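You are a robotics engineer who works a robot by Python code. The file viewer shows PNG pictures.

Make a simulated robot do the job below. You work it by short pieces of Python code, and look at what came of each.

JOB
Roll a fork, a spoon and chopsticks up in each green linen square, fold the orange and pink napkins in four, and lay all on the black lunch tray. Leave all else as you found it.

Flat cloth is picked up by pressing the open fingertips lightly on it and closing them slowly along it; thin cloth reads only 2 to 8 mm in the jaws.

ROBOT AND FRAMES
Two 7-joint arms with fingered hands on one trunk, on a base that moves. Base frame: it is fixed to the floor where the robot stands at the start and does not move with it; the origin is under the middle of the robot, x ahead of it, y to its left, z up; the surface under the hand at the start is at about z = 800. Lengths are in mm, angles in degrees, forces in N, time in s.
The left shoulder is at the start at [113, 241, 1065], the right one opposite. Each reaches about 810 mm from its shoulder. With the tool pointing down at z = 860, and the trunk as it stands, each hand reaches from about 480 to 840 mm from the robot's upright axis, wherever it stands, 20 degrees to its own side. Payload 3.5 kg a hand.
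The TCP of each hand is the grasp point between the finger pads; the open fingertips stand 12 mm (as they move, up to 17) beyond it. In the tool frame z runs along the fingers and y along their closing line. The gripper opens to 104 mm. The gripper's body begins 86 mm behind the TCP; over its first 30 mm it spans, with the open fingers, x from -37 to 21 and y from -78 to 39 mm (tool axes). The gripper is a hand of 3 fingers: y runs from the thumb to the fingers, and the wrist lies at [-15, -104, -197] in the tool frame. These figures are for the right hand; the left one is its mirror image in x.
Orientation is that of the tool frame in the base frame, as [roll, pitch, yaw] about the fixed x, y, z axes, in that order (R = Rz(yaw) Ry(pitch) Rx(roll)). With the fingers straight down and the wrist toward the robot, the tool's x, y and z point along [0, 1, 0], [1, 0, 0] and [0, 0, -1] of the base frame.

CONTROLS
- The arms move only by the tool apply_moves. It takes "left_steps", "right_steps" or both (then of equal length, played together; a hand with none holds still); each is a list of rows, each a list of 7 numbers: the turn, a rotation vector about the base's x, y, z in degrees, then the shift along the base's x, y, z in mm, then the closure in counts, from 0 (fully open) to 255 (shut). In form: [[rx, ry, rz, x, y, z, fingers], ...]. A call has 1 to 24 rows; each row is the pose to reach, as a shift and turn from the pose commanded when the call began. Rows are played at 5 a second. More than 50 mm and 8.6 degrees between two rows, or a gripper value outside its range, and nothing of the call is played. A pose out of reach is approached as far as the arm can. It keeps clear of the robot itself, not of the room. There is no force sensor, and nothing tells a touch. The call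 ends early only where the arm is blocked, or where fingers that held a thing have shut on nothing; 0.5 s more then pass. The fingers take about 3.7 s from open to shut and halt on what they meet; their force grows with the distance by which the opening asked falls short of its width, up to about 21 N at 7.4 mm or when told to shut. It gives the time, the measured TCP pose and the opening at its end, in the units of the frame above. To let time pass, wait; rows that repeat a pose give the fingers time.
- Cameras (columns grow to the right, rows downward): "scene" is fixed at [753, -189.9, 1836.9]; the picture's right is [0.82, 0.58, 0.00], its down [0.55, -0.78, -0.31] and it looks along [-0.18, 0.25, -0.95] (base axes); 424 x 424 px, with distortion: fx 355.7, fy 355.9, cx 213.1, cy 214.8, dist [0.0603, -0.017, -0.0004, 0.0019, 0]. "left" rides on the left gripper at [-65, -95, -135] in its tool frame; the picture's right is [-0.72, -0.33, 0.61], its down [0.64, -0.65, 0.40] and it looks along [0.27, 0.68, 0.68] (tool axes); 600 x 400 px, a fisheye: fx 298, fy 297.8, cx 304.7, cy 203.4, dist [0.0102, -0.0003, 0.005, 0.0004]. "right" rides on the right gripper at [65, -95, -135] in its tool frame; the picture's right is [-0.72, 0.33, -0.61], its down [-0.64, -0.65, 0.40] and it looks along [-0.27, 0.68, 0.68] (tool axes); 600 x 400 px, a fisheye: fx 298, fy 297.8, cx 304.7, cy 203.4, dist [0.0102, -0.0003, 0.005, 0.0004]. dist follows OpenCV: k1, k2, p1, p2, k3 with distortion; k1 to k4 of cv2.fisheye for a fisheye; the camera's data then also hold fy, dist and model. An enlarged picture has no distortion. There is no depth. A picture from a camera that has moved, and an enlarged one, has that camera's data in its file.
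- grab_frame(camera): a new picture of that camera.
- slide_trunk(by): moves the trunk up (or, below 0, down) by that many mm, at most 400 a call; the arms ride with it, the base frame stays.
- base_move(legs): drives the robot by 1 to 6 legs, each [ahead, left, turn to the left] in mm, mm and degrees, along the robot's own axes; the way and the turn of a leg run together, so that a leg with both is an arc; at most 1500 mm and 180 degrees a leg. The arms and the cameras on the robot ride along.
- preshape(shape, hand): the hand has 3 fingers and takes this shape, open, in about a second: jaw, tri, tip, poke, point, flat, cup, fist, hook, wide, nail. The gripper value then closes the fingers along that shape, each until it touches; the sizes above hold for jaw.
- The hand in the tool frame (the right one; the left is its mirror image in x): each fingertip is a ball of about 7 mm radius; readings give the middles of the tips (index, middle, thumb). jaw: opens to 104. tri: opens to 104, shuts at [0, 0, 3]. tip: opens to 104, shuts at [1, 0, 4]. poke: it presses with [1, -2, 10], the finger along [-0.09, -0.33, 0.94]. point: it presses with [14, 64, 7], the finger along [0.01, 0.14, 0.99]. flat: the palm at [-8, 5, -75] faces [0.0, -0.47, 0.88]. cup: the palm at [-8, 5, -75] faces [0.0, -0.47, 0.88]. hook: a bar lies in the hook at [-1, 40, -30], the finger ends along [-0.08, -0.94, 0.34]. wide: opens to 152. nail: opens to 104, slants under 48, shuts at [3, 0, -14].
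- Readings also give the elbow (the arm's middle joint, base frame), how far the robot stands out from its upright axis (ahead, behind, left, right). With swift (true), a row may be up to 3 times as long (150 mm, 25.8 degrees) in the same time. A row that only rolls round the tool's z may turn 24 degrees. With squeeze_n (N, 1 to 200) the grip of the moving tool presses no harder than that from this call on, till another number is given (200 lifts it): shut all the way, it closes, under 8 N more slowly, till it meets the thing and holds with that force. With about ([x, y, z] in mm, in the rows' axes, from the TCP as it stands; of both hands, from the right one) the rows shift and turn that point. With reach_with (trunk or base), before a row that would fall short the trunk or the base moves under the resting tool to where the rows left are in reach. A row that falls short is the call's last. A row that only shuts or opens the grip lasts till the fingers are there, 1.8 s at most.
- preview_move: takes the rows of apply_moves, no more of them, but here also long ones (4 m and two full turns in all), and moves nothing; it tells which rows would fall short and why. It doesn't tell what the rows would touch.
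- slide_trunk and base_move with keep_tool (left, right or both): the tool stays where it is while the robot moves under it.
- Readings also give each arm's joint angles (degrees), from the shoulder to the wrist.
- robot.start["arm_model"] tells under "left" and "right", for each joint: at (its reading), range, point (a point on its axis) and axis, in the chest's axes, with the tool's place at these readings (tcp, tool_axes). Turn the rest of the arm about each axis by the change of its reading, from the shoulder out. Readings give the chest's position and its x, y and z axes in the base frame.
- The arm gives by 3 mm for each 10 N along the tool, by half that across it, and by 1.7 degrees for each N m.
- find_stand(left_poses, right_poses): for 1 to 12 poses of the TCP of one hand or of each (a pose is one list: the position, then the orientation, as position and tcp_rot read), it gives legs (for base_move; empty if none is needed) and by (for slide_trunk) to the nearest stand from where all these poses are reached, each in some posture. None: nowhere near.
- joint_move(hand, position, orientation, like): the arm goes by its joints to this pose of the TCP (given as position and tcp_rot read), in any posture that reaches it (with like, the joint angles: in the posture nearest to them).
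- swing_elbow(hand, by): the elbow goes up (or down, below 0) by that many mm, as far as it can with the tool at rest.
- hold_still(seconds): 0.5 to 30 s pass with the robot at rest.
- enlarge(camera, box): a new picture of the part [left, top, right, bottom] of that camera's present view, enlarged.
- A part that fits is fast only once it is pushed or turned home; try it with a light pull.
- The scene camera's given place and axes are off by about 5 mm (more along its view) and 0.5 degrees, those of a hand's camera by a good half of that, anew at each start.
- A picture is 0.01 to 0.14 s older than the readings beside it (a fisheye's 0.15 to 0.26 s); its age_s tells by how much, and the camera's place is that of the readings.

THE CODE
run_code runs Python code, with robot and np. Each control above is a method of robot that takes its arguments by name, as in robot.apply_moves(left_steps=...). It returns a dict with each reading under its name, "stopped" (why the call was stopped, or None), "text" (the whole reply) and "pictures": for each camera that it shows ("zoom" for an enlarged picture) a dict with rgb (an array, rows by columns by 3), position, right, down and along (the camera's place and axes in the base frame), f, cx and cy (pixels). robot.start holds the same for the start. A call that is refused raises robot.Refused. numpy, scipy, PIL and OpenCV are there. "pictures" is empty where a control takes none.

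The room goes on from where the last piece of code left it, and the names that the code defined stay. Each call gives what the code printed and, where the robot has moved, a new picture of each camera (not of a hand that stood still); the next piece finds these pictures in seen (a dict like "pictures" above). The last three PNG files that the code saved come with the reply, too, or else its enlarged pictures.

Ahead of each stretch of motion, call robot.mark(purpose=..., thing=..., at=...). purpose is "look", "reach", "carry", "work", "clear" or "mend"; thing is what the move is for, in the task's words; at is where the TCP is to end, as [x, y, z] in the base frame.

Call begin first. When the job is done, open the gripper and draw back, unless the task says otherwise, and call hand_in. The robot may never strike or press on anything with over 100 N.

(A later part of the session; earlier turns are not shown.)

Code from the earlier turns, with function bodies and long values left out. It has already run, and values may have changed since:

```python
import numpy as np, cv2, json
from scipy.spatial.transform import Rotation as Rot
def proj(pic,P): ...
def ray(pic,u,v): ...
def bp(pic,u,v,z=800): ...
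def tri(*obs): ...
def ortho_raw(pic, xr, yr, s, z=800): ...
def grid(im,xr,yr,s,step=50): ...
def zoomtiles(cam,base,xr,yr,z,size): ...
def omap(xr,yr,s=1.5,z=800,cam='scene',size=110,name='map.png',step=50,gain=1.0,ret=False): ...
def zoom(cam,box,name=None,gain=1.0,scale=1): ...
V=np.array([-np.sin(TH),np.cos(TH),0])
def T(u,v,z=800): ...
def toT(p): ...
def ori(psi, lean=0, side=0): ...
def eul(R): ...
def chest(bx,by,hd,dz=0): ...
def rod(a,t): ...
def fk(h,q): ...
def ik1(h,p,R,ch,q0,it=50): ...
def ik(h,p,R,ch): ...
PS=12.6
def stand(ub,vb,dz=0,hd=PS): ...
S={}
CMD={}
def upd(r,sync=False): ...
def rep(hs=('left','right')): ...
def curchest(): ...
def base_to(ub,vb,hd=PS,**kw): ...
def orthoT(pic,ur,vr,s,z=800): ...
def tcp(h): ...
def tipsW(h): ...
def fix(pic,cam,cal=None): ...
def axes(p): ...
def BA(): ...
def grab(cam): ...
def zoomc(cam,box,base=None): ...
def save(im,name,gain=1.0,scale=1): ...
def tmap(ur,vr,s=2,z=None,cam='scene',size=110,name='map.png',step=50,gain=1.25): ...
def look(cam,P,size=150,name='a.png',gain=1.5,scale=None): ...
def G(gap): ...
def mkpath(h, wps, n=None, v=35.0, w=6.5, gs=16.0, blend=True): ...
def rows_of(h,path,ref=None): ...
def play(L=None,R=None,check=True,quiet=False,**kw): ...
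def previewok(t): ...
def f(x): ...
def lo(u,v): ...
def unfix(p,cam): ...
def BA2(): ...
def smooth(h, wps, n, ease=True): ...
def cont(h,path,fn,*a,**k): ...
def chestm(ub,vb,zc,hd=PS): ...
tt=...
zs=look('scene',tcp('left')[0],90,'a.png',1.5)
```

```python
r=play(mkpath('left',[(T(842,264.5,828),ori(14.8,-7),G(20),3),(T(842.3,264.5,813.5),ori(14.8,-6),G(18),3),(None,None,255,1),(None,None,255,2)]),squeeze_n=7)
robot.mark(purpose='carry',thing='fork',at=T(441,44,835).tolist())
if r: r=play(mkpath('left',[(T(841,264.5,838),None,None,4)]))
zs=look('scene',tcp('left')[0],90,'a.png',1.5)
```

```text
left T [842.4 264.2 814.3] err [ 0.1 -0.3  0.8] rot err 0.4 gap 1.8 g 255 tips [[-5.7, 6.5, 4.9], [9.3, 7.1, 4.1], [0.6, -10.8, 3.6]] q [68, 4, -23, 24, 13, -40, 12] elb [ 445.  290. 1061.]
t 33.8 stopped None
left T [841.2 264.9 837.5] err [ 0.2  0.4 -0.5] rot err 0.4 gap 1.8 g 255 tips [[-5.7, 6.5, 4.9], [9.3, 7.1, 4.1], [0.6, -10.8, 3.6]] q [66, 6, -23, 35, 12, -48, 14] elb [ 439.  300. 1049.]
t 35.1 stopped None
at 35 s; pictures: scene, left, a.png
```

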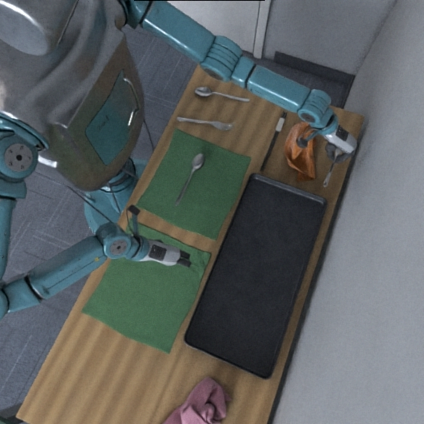

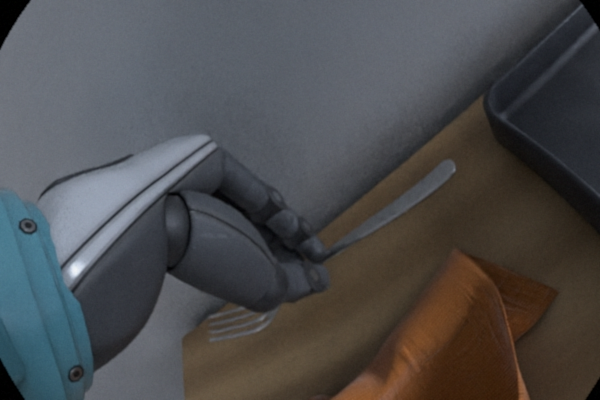

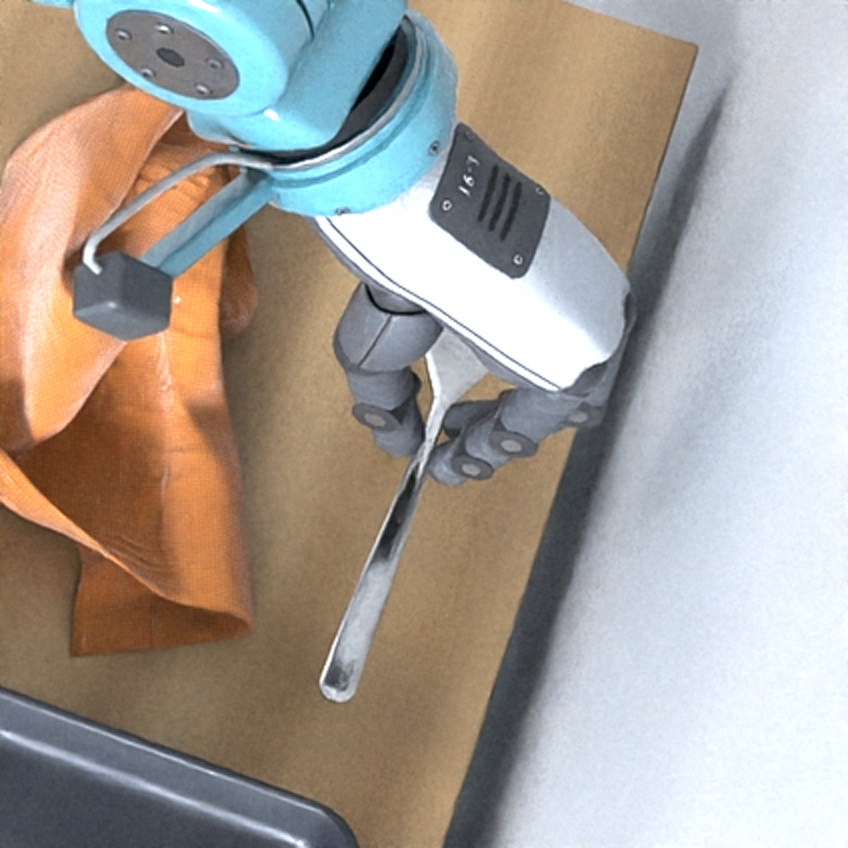

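```python
pl_=grab('left')
he,e=tri((zs,337/2,699/2),(pl_,454,163)); print('hend',np.round(toT(he),1),e)
p0,R0=tcp('left'); heT=R0.T@(he-p0); print('in tool',np.round(heT,1))
nk,e=tri((zs,440/2,402/2),(pl_,*proj(pl_,p0+R0@[12,-1,3]))); print(np.round(R0.T@(nk-p0),1),e)
o,d=ray(pl_,208,329)
for t in range(170,260,5):
    q=o+d*t
    if abs(np.linalg.norm(q-he)-202)<5: print(t,np.round(toT(q)),np.round(R0.T@(q-p0)),round(np.linalg.norm(q-he)))
```

```text
hend [840.8 166.4 826. ] [1.3, 1.3]
in tool [-98.4  -5.5  10.3]
[13.2 -0.3  3.7] [0.6, 0.6]
235 [841. 366. 840.] [101.   4.  -1.] 200
240 [843. 370. 837.] [105.   6.   2.] 204
at 35 s; pictures: none, as the robot has not moved
```

```python
r=play(smooth('left',[(T(815,255,885),None,None),(T(640,160,890),ori(12.6,-3),None),(T(460,52,865),ori(12.8,-3),None),(T(441,44,842),None,None),(T(441,44,829),None,None)],22))
if r: r=play(mkpath('left',[(None,None,G(22),1)]))
robot.mark(purpose='clear',thing='fork',at=T(480,120,890).tolist())
if r: r=play(smooth('left',[(T(441,44,858),None,None),(T(540,230,895),ori(35),G(34))],8))
tmap((380,500),(-100,180),s=4,size=72,name='b.png',step=20);
```

```text
PREVIEW 0 22 left hand would fall short: row 19, 20, 21, 22 (row 19: the arm would meet the robot's body; short by 5.0 mm and 0.0 degrees; the last pose is in reach with the trunk moved by 50.0 mm; with reach_with the robot looks for a place from which the rows are in reach)
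left fingertips at the last pose, as now bent (base frame): [[428.0, 136.0, 824.0], [426.0, 151.0, 825.0], [411.0, 137.0, 825.0]]
at 35 s; pictures: scene, b.png
```

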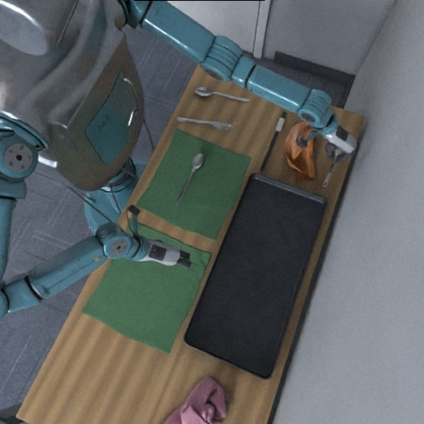

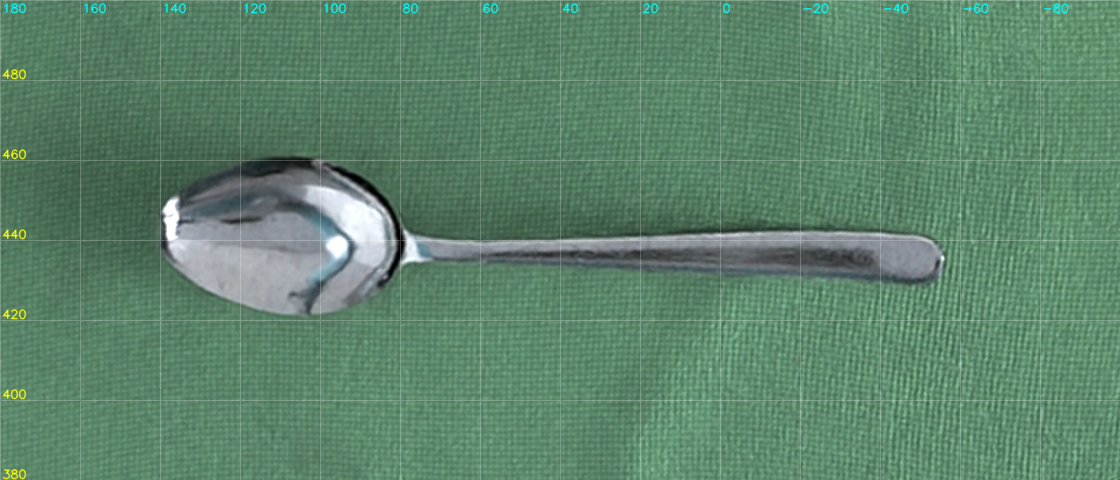

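```python
robot.mark(purpose='carry',thing='fork',at=T(441,44,829).tolist())
r=play(mkpath('left',[(T(822,258,845),None,None,2)]),quiet=True)
r=upd(robot.slide_trunk(by=70),True); rep(); print(S['chest position'])
r=play(smooth('left',[(T(640,160,895),ori(12.6,-3),None),(T(460,52,865),ori(12.8,-3),None),(T(441,44,842),None,None),(T(441,44,829),None,None)],20))
if r: r=play(mkpath('left',[(None,None,G(22),1)]))
if r:
    robot.mark(purpose='reach',thing='chopsticks',at=T(670,433,812).tolist())
    r=play(smooth('left',[(T(441,44,858),None,None),(T(540,230,895),ori(40),G(34))],8))
tmap((380,500),(-100,180),s=4,size=72,name='b.png',step=20);
```

```text
left T [822.3 258.2 912.9] err [0. 0. 0.] rot err 0.0 gap 2.2 g 255 tips [[-5.9, 6.3, 4.1], [9.3, 7.1, 4.1], [-1.2, -10.4, 2.9]] q [62, 3, -14, 37, 6, -50, 11] elb [ 418.  290. 1116.]
right T [ 500.2 -199.8  909.8] err [0. 0. 0.] rot err 0.0 gap 59.8 g 108 tips [[6.4, 37.2, 4.3], [-10.8, 37.3, 3.8], [0.2, -38.8, 3.0]] q [16, 62, -36, 130, 29, -61, 62] elb [ 203. -459. 1109.]
t 37.5 stopped None
[120.1, 68.0, 1260.8]
left T [440.7  43.7 830.5] err [-0.3 -0.3  1.5] rot err 0.2 gap 1.4 g 255 tips [[-5.9, 6.3, 4.1], [12.4, 6.9, 4.2], [-0.1, -10.8, 2.6]] q [12, 9, -61, 113, -24, -89, 59] elb [204. 303. 961.]
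t 42.1 stopped None
left T [440.8  43.8 830.8] err [-0.2 -0.2  1.8] rot err 0.2 gap 19.8 g 201 tips [[-6.6, 17.1, 5.2], [11.0, 18.2, 4.2], [-0.4, -18.8, 3.6]] q [12, 9, -61, 113, -24, -89, 59] elb [204. 303. 961.]
t 43.4 stopped None
Traceback (most recent call last):
  File "code36", line 9, in <module>
    r=play(smooth('left',[(T(441,44,858),None,None),(T(540,230,895),ori(40),G(34))],8))
  File "code14", line 60, in play
    r=robot.apply_moves(**args,**kw)
Refused: row 6 steps farther than a row can; nothing moved
at 43 s; pictures: scene, right, left
```

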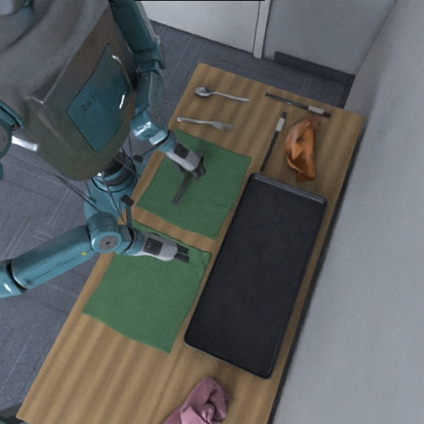

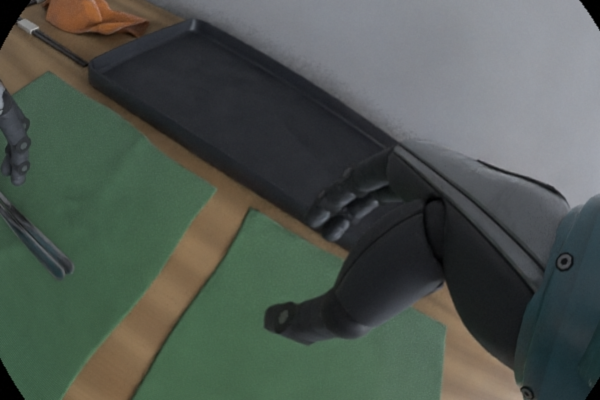

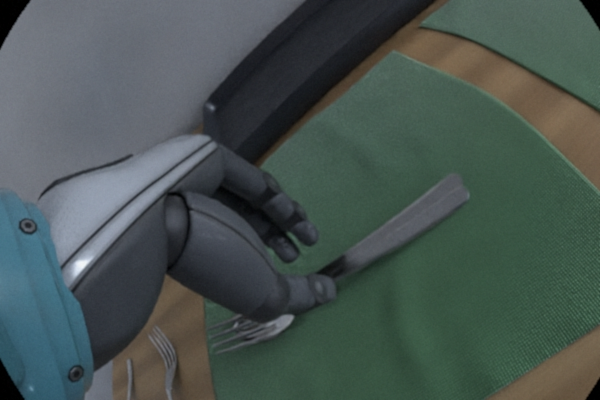

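```python
_smooth=smooth
def smooth(h,wps,n,ease=True,vmax=46,wmax=8.2):
    while True:
        P=_smooth(h,wps,n,ease); Q=[CMD[h]]+P
        if all(np.linalg.norm(a[0]-b[0])<=vmax and np.degrees(np.linalg.norm(Rot.from_matrix(a[1]@b[1].T).as_rotvec()))<=wmax for a,b in zip(Q[:-1],Q[1:])): return P
        n+=1
r=play(smooth('left',[(T(441,46,858),ori(14),None),(T(560,270,895),ori(60),G(32)),(T(668,430,850),ori(102.6),G(32))],18))
tmap((380,500),(-100,180),s=4,size=72,name='b.png',step=20);
tmap((540,800),(380,480),s=4,cam='left',size=200,name='c.png',gain=1.6,step=20,z=805);
```

```text
left T [668.3 430.1 851.6] err [0.3 0.1 1.6] rot err 0.2 gap 28.8 g 177 tips [[-6.6, 21.7, 4.9], [10.5, 22.9, 3.6], [0.5, -23.3, 3.2]] q [47, 10, -9, 53, -24, -94, 88] elb [ 374.  325. 1057.]
t 47.9 stopped None
at 48 s; pictures: scene, left, b.png, c.png
```

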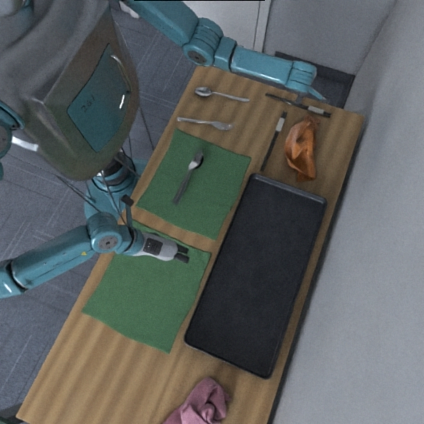

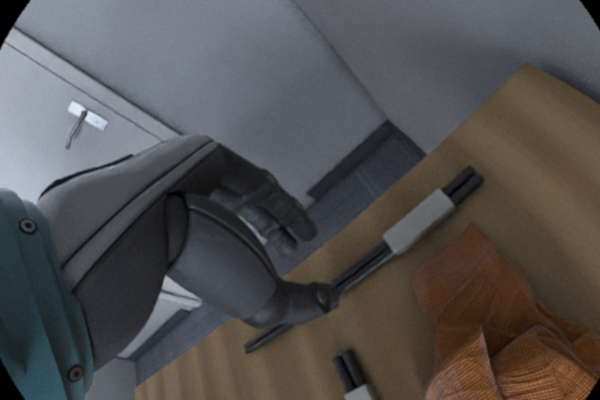

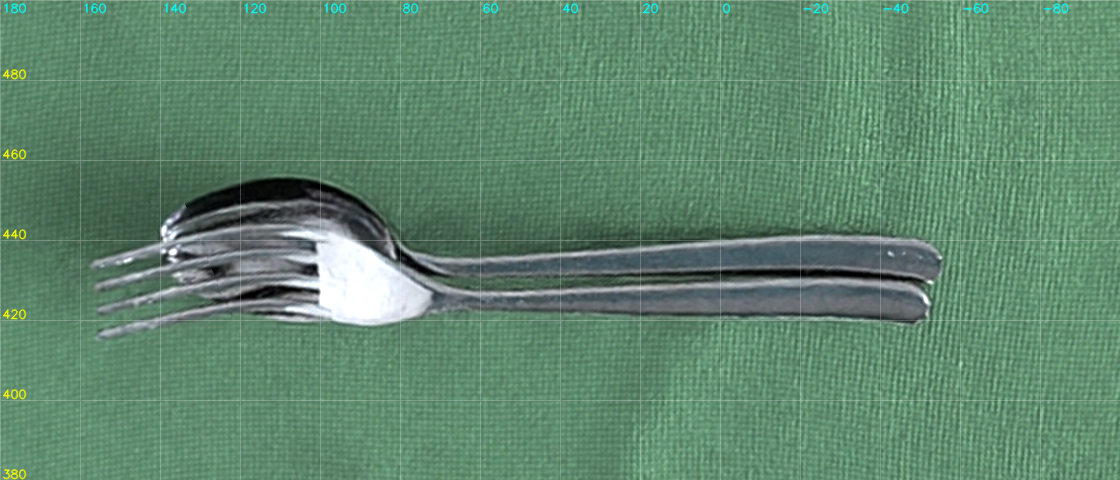

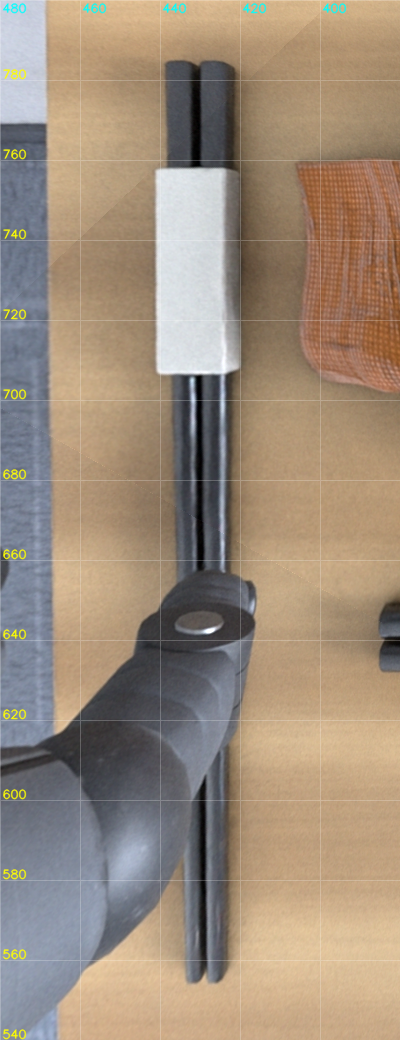

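```python
r=play(mkpath('left',[(T(676,429.8,825),None,G(28),2),(T(676,429.8,810),None,G(26),3),(None,None,255,1),(None,None,255,2)]),squeeze_n=10)
robot.mark(purpose='carry',thing='chopsticks',at=T(457,30,818).tolist())
if r: r=play(mkpath('left',[(T(675,429.8,836),None,None,3)]))
zl=look('left',tcp('left')[0],300,'a.png')
```

```text
left T [676.9 429.9 813.9] err [0.9 0.1 3.9] rot err 0.2 gap 4.0 g 255 tips [[-5.9, 6.3, 3.7], [10.5, 7.2, 2.7], [-0.8, -9.6, 1.7]] q [52, 8, -9, 37, -25, -84, 94] elb [ 388.  317. 1072.]
t 50.8 stopped None
STOP t: 52.0
left_position: [564.6, 566.7, 837.1]
left_tcp_rot: [-179.8, -0.1, -167.4]
left_finger_gap: 0.0
left_shape: jaw
left_fingertips: [[-6.4, 3.2, 4.3], [11.0, 3.4, 3.4], [0.1, -5.6, 3.3]]
left_joint angles: [49.5, 8.6, -8.8, 45.9, -24.6, -90.0, 90.4]
left_elbow: [302.0, 397.0, 1064.0]
right_position: [532.1, -86.3, 910.4]
right_tcp_rot: [179.7, -12.0, 102.8]
right_finger_gap: 59.8
right_shape: jaw
right_fingertips: [[6.4, 37.2, 4.3], [-10.8, 37.3, 3.8], [0.2, -38.8, 3.0]]
right_joint angles: [15.7, 62.2, -35.7, 130.5, 29.5, -60.8, 61.6]
right_elbow: [298.0, -404.0, 1109.0]
left joints allow a turn about the tool's z of: [140.0, -10.0]
trunk travel left (down, up): [-354.0, 400.0]
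robot x, y, heading: [85.0, 61.3, 12.7]
stands out: [660.0, 240.0, 440.0, 580.0]
chest position: [119.9, 67.9, 1259.6]
chest axes: [[0.9723, 0.2164, -0.0885], [-0.2172, 0.9761, 0.0], [0.0864, 0.0192, 0.9961]]
left T [674.6 429.9 837.1] err [-0.4  0.1  1.1] rot err 0.2 gap 0.0 g 255 tips [[-6.4, 3.2, 4.3], [11.0, 3.4, 3.4], [0.1, -5.6, 3.3]] q [50, 9, -9, 46, -25, -90, 90] elb [ 381.  322. 1064.]
t 52.0 stopped stopped in row 3 (left hand): the held thing left the tool; the commanded pose is now the measured one
at 52 s; pictures: scene, left, a.png
```

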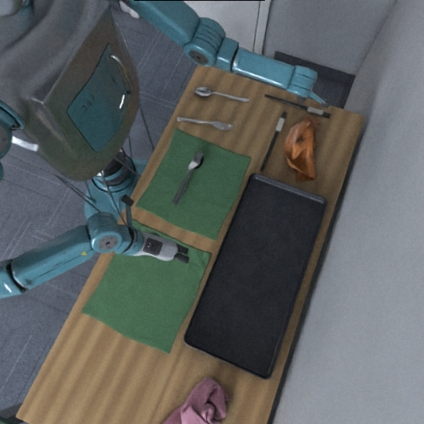

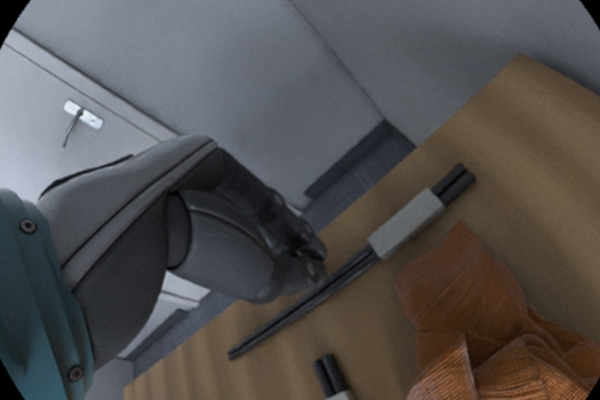

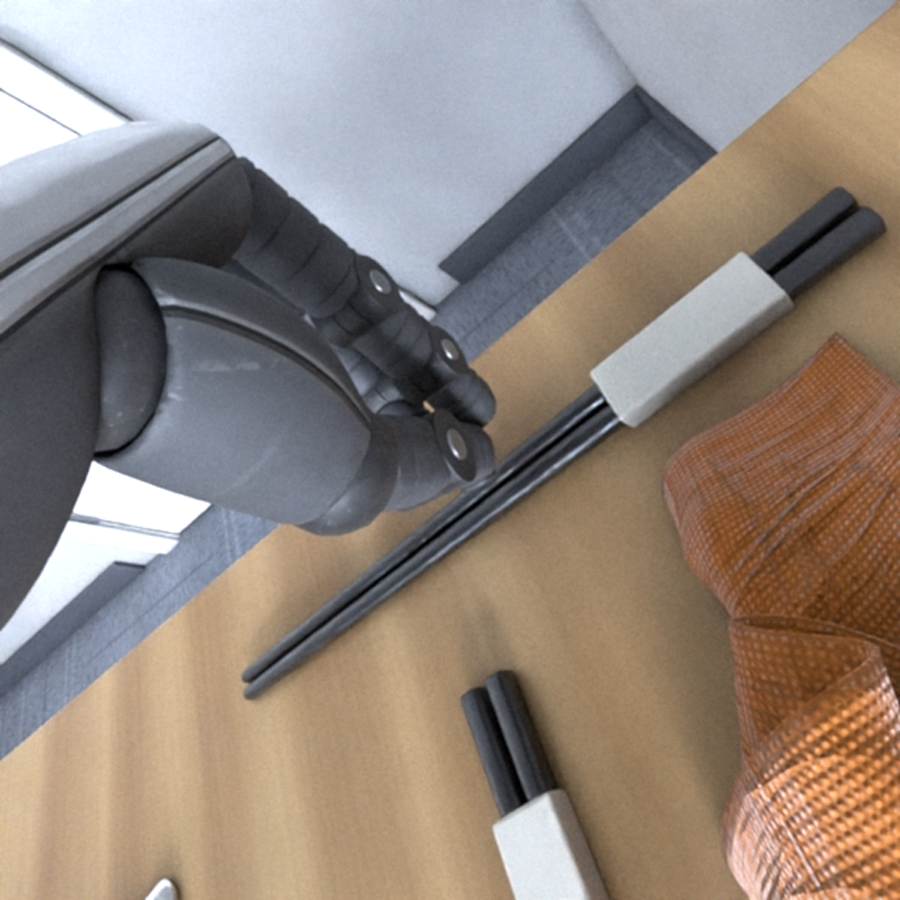

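```python
robot.mark(purpose='mend',thing='chopsticks',at=T(724,431.5,812).tolist())
r=upd(robot.slide_trunk(by=-55,keep_tool='left'),True)
r=play(mkpath('left',[(T(720,431.5,835),ori(102.6),G(28),4),(T(724,431.5,824),None,G(27),2)]))
tmap((660,800),(380,480),s=6,cam='left',size=200,name='c.png',gain=1.8,step=10,z=809);
zs=look('scene',T(724,430,805),72,'a.png',1.6)
```

```text
left T [724.  432.4 823.8] err [-0.   0.9 -0.2] rot err 0.1 gap 26.6 g 189 tips [[-6.8, 19.8, 4.1], [11.0, 21.1, 3.1], [-0.1, -21.6, 2.5]] q [64, 7, -9, 31, -25, -87, 90] elb [ 433.  314. 1063.]
t 55.7 stopped None
at 56 s; pictures: scene, right, left, c.png, a.png
```

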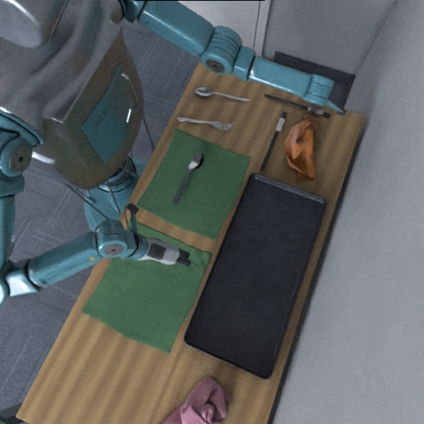

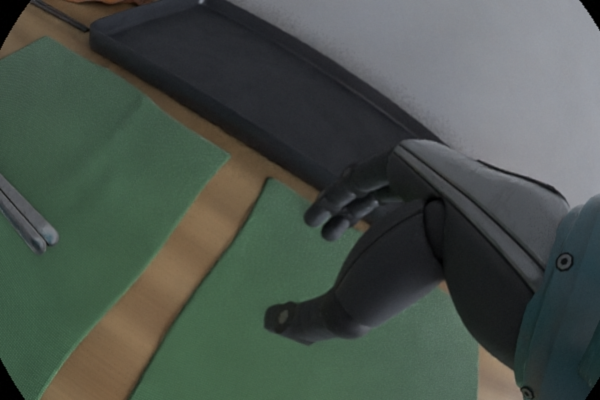

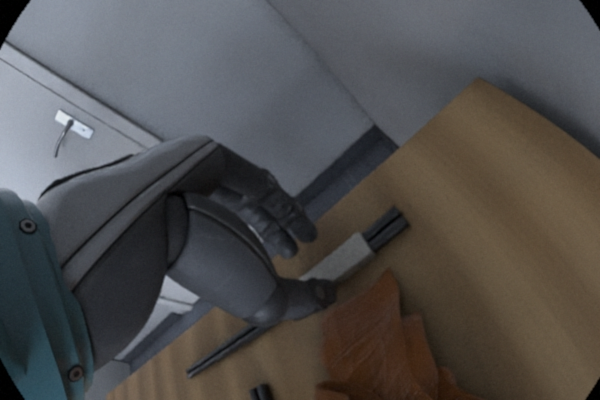

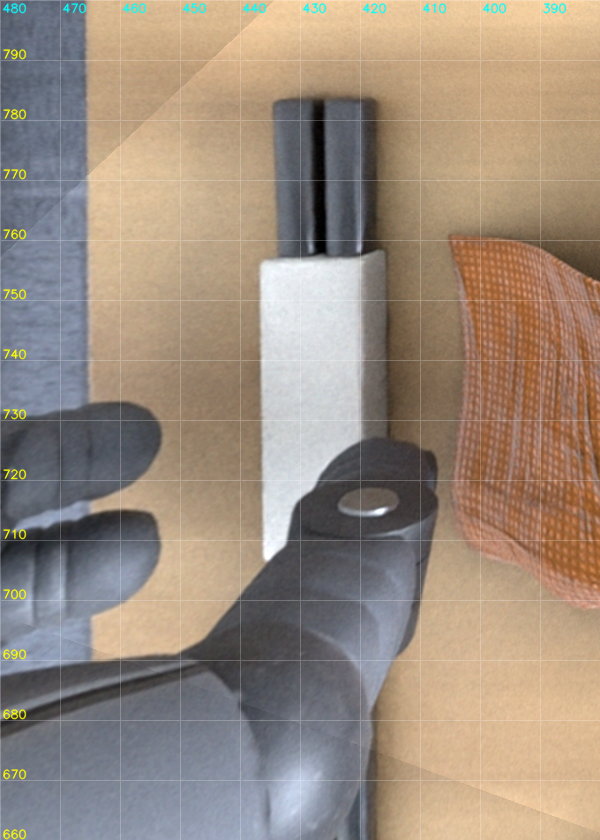

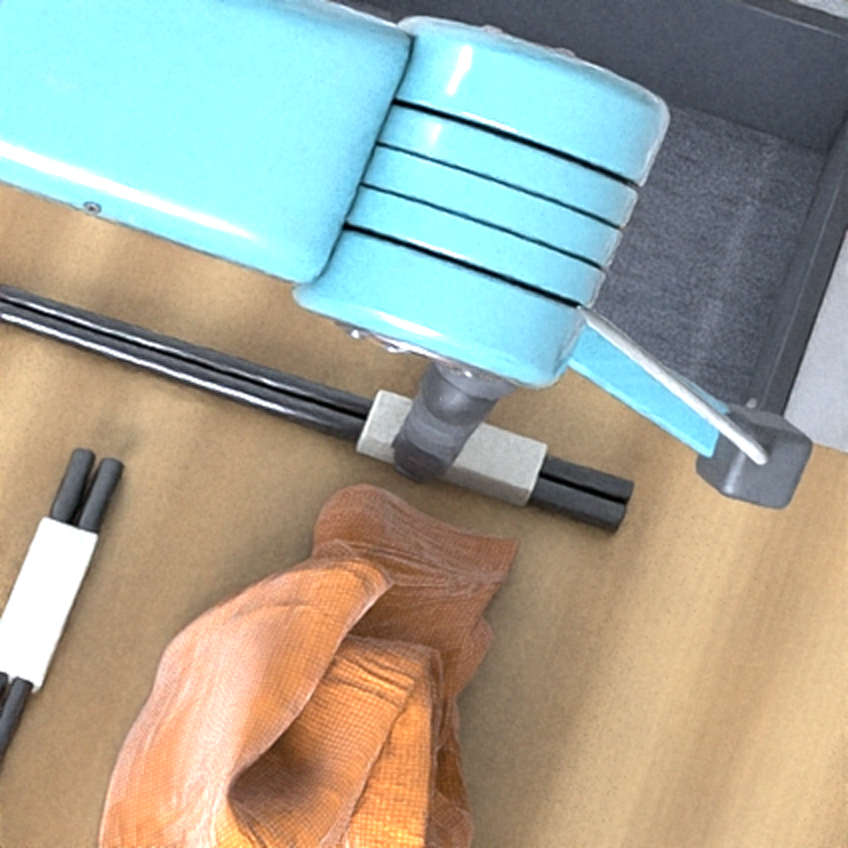

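```python
r=play(mkpath('left',[(T(725,431,811.5),ori(102.6,-3),None,3),(T(725,429.5,811),None,G(17),2),(None,None,255,1),(None,None,255,1)]),squeeze_n=8)
robot.mark(purpose='carry',thing='chopsticks',at=T(452,-15,818).tolist())
if r: r=play(mkpath('left',[(T(723,429,836),None,None,3)]))
zl=look('left',tcp('left')[0],300,'a.png')
```

```text
left T [726.  430.5 812.6] err [1.  1.  1.6] rot err 0.2 gap 17.6 g 255 tips [[-6.3, 15.6, 4.1], [11.7, 15.2, 2.6], [0.2, -13.1, 2.6]] q [68, 6, -11, 20, -28, -82, 95] elb [ 441.  304. 1078.]
t 58.5 stopped None
left T [722.7 429.9 835.5] err [-0.3  0.9 -0.5] rot err 0.1 gap 18.4 g 255 tips [[-6.3, 15.6, 4.1], [11.7, 15.2, 2.6], [0.2, -13.1, 2.6]] q [63, 7, -10, 35, -28, -90, 90] elb [ 429.  311. 1056.]
t 59.6 stopped None
at 60 s; pictures: scene, left, a.png
```

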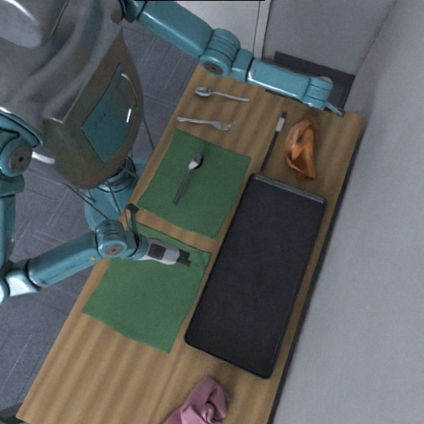

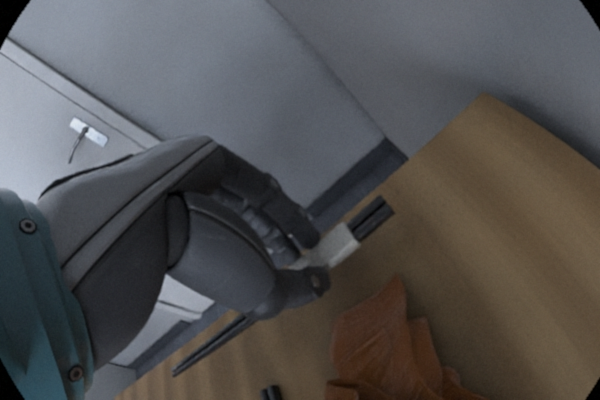

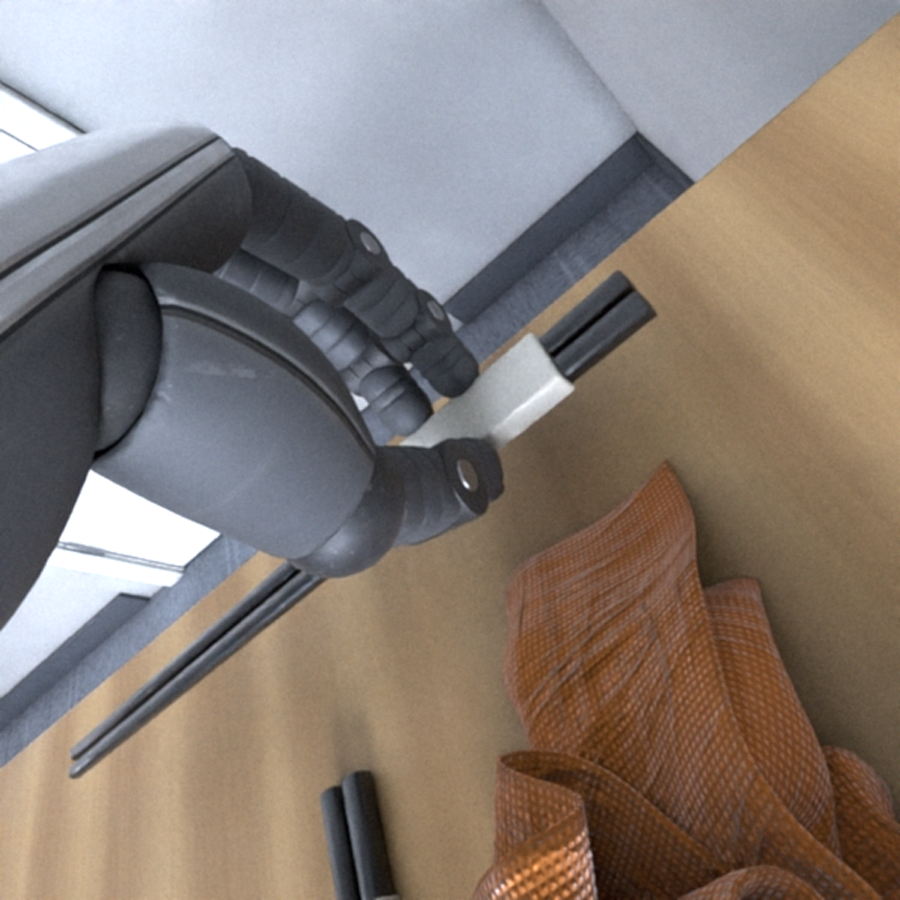

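```python
r=play(mkpath('left',[(T(700,425,848),None,None,2)]),quiet=True)
r=upd(robot.slide_trunk(by=65),True); print(S['chest position'])
r=play(smooth('left',[(T(590,240,900),ori(58,-3),None),(T(470,10,862),ori(9,-3),None),(T(453,-14,840),ori(7.3,-3),None),(T(453,-14,821),None,None)],22))
if r: zl=look('left',tcp('left')[0]+T(0,30,0),300,'a.png')
```

```text
[118.0, 67.5, 1269.3]
left T [452.4 -14.  821.6] err [-0.6 -0.   0.6] rot err 0.3 gap 16.2 g 255 tips [[-5.8, 13.9, 2.8], [10.0, 13.8, 3.3], [1.3, -13.5, 1.9]] q [11, -1, -59, 100, -27, -81, 53] elb [199. 249. 971.]
t 66.6 stopped None
at 67 s; pictures: scene, right, left, a.png
```

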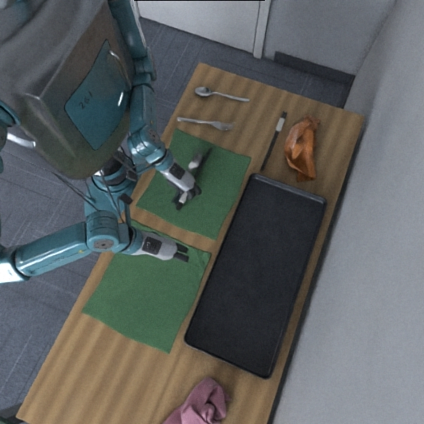

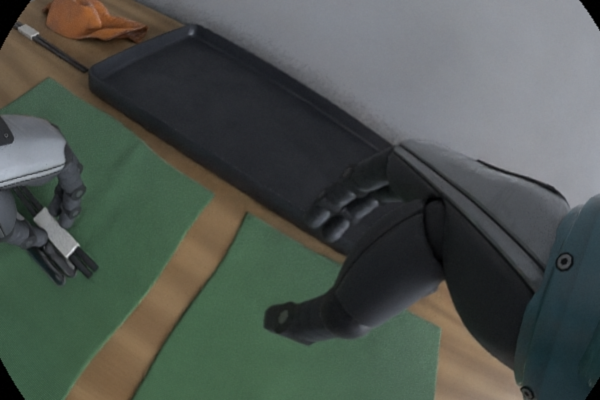

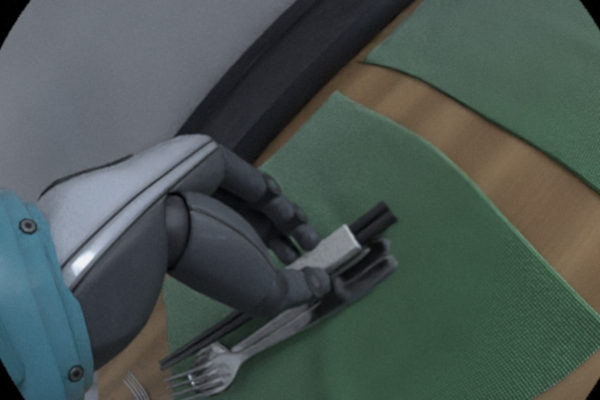

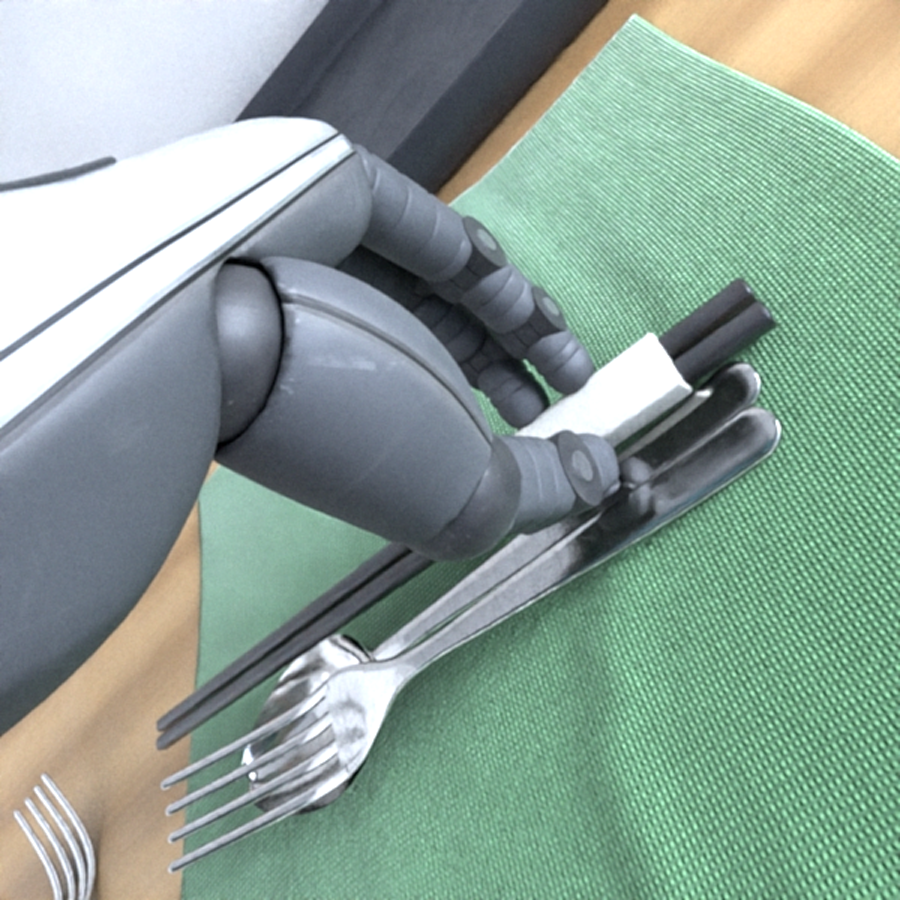

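```python
r=play(mkpath('left',[(T(454,-14,819),None,None,1),(None,None,G(30),1)]),quiet=True)
robot.mark(purpose='clear',thing='chopsticks',at=T(400,150,880).tolist())
r=play(smooth('left',[(T(454,-14,848),None,None),(T(420,170,880),ori(PS,5,12),G(45))],9))
tmap((380,500),(-100,180),s=4,size=72,name='b.png',step=20);
zr=look('right',T(445,20,810),150,'a.png',1.6)
```

```text
left T [419.4 170.1 880.9] err [-0.6  0.1  0.9] rot err 0.3 gap 45.4 g 145 tips [[-7.0, 28.9, 4.0], [10.6, 29.5, 3.9], [-0.4, -29.5, 2.1]] q [-1, 31, -34, 137, 6, -83, 52] elb [ 149.  422. 1000.]
t 70.9 stopped None
at 71 s; pictures: scene, left, b.png, a.png
```

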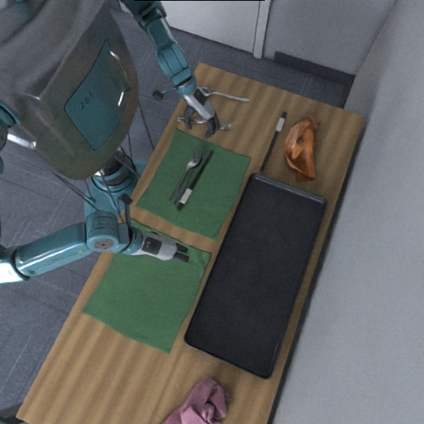

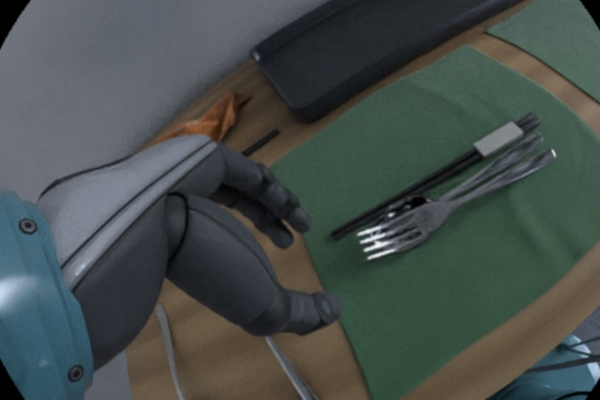

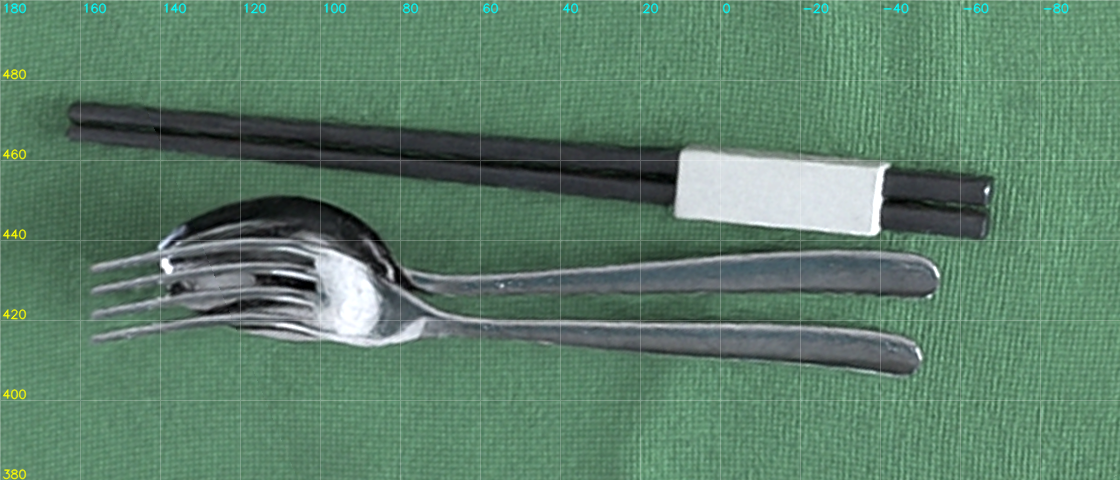

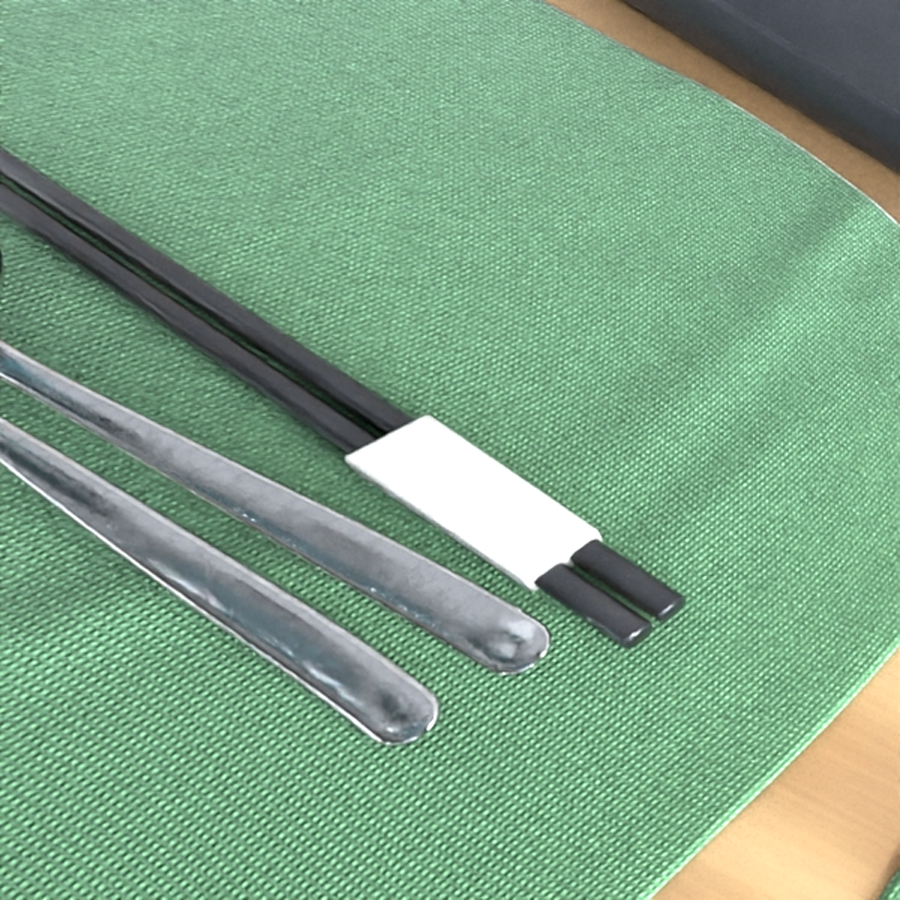

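```python
def pv(L=None,R=None):
    args={h+'_steps':rows_of(h,p) for h,p in(('left',L),('right',R)) if p}
    t=robot.preview_move(**args)['text']; print('\n'.join(l for l in t.split('\n') if 'fingertips' not in l))
for lean in(0,8):
    L=[[T(350,145,835),ori(PS,lean),G(36)],[T(350,145,812),ori(PS,lean),G(36)],[T(380,145,860),ori(PS,15),255],[T(440,145,865),ori(PS,35),255],[T(490,145,820),ori(PS,50),255]]
    Rr=[[T(toT(p)[0],-65,p[2]),R,g] for p,R,g in L]
    pv(L,Rr)
tmap((290,620),(-130,210),s=2.6,size=100,name='b.png');
```

```text
left hand would fall short: row 1, 2 (row 1: the arm would meet the robot's body; short by 13.0 mm and 2.0 degrees; another posture of the arm reaches the last pose; with reach_with the robot looks for a place from which the rows are in reach)
right hand would fall short: row 1 (row 1: the arm would meet the robot's body; short by 15.0 mm and 1.0 degrees; another posture of the arm reaches the last pose; with reach_with the robot looks for a place from which the rows are in reach)
every row is in reach
at 71 s; pictures: scene, b.png
```

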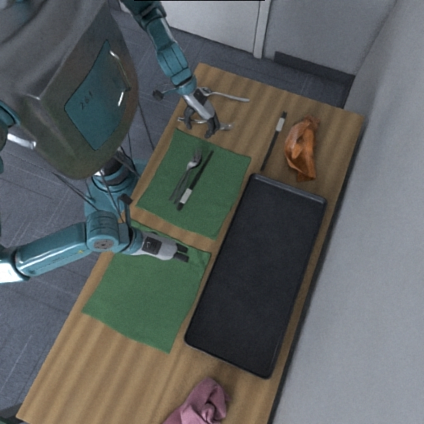

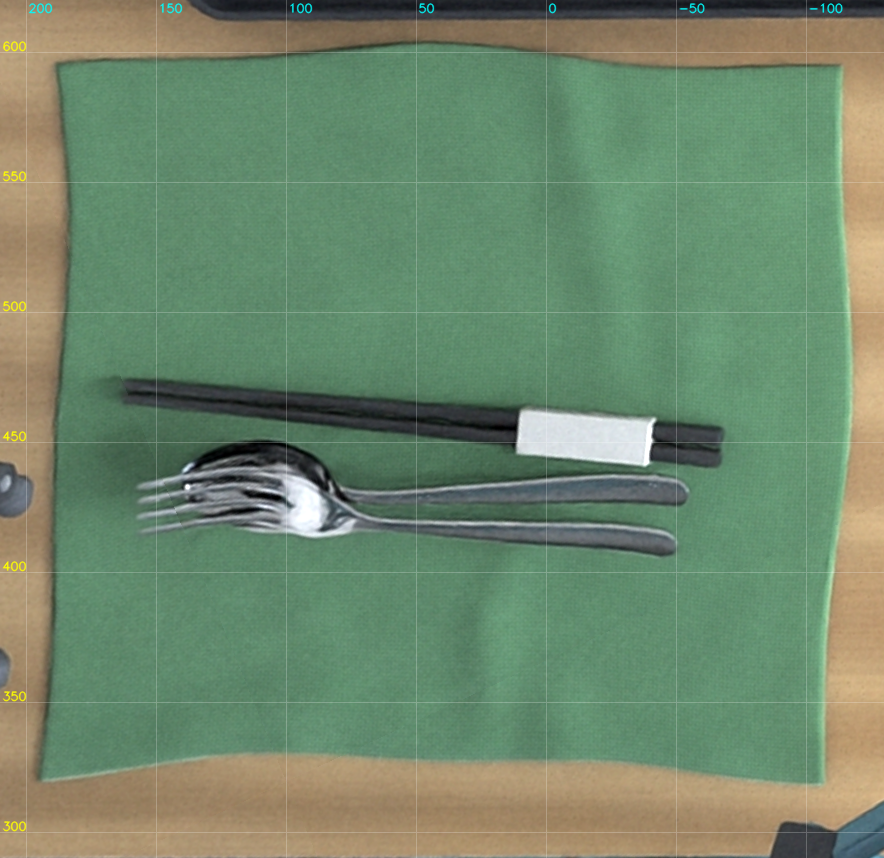

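```python
def rotv(deg): return Rot.from_rotvec(np.radians(deg)*V).as_matrix()
for yw in(12,20,28):
    L=[[T(350,145,830),ori(PS-yw,0),G(36)],[T(350,145,812),ori(PS-yw,0),G(36)],[T(380,145,860),rotv(15)@ori(PS-yw),255],[T(440,145,865),rotv(35)@ori(PS-yw),255],[T(490,145,820),rotv(50)@ori(PS-yw),255]]
    Rr=[[T(toT(p)[0],-65,p[2]),rotv(l)@ori(PS+yw),g] for (p,R,g),l in zip(L,[0,0,15,35,50])]
    print(yw); pv(L,Rr)
```

```text
12
every row is in reach
20
every row is in reach
28
every row is in reach
at 71 s; pictures: scene
```

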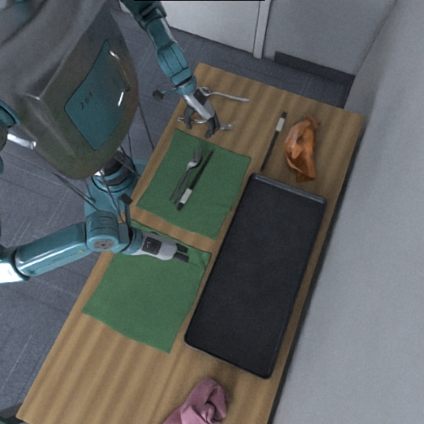

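```python
YW=14
def RL(l=0,yw=None): return rotv(l)@ori(PS-(YW if yw is None else yw))
def RR_(l=0,yw=None): return rotv(l)@ori(PS+(YW if yw is None else yw))
robot.mark(purpose='reach',thing='green linen square',at=T(354,140,812).tolist())
L=smooth('left',[(T(358,142,840),RL(0),G(33)),(T(354,140,820),RL(-1.5),G(33))],11)
Rr=smooth('right',[(T(365,-70,845),RR_(0),G(33)),(T(353,-60,820),RR_(-1.5),G(33))],11)
r=play(L,Rr,quiet=True)
if r: r=play(mkpath('left',[(T(354,140,811),None,None,3)]),mkpath('right',[(T(353,-60,811),None,None,3)]))
if r:
    robot.mark(purpose='work',thing='green linen square',at=T(354,140,811).tolist())
    r=play(mkpath('left',[(None,None,255,10),(None,None,255,2)]),mkpath('right',[(None,None,255,10),(None,None,255,2)]),squeeze_n=15)
zl=look('left',tcp('left')[0],200,'a.png'); zr=look('right',tcp('right')[0],200,'b.png')
```

```text
left T [353.1 139.7 812.9] err [-0.9 -0.3  1.9] rot err 0.1 gap 34.2 g 174 tips [[-5.3, 23.8, 3.5], [11.0, 24.0, 3.8], [0.1, -24.0, 2.8]] q [-9, 32, -52, 130, -21, -70, 49] elb [ 105.  419. 1002.]
right T [352.8 -60.2 812.7] err [-0.2 -0.2  1.7] rot err 0.3 gap 33.8 g 174 tips [[6.4, 22.7, 4.8], [-10.7, 22.9, 3.7], [-0.6, -23.1, 3.6]] q [-10, 31, -51, 130, -20, -70, 47] elb [  99. -335. 1001.]
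t 74.5 stopped None
left T [353.4 140.2 811.8] err [-0.6  0.2  0.8] rot err 0.1 gap 2.2 g 255 tips [[-6.8, 7.0, 2.9], [10.3, 6.5, 2.7], [1.3, 0.6, 0.6]] q [-9, 32, -52, 130, -21, -70, 49] elb [ 105.  419. 1002.]
right T [352.8 -60.1 812.8] err [-0.2 -0.1  1.8] rot err 0.3 gap 0.0 g 255 tips [[5.4, 3.4, 3.8], [-9.5, -1.2, 3.6], [0.6, -3.2, 2.6]] q [-10, 31, -51, 130, -20, -70, 47] elb [  99. -335. 1001.]
t 79.6 stopped None
at 80 s; pictures: scene, right, left, a.png, b.png
```

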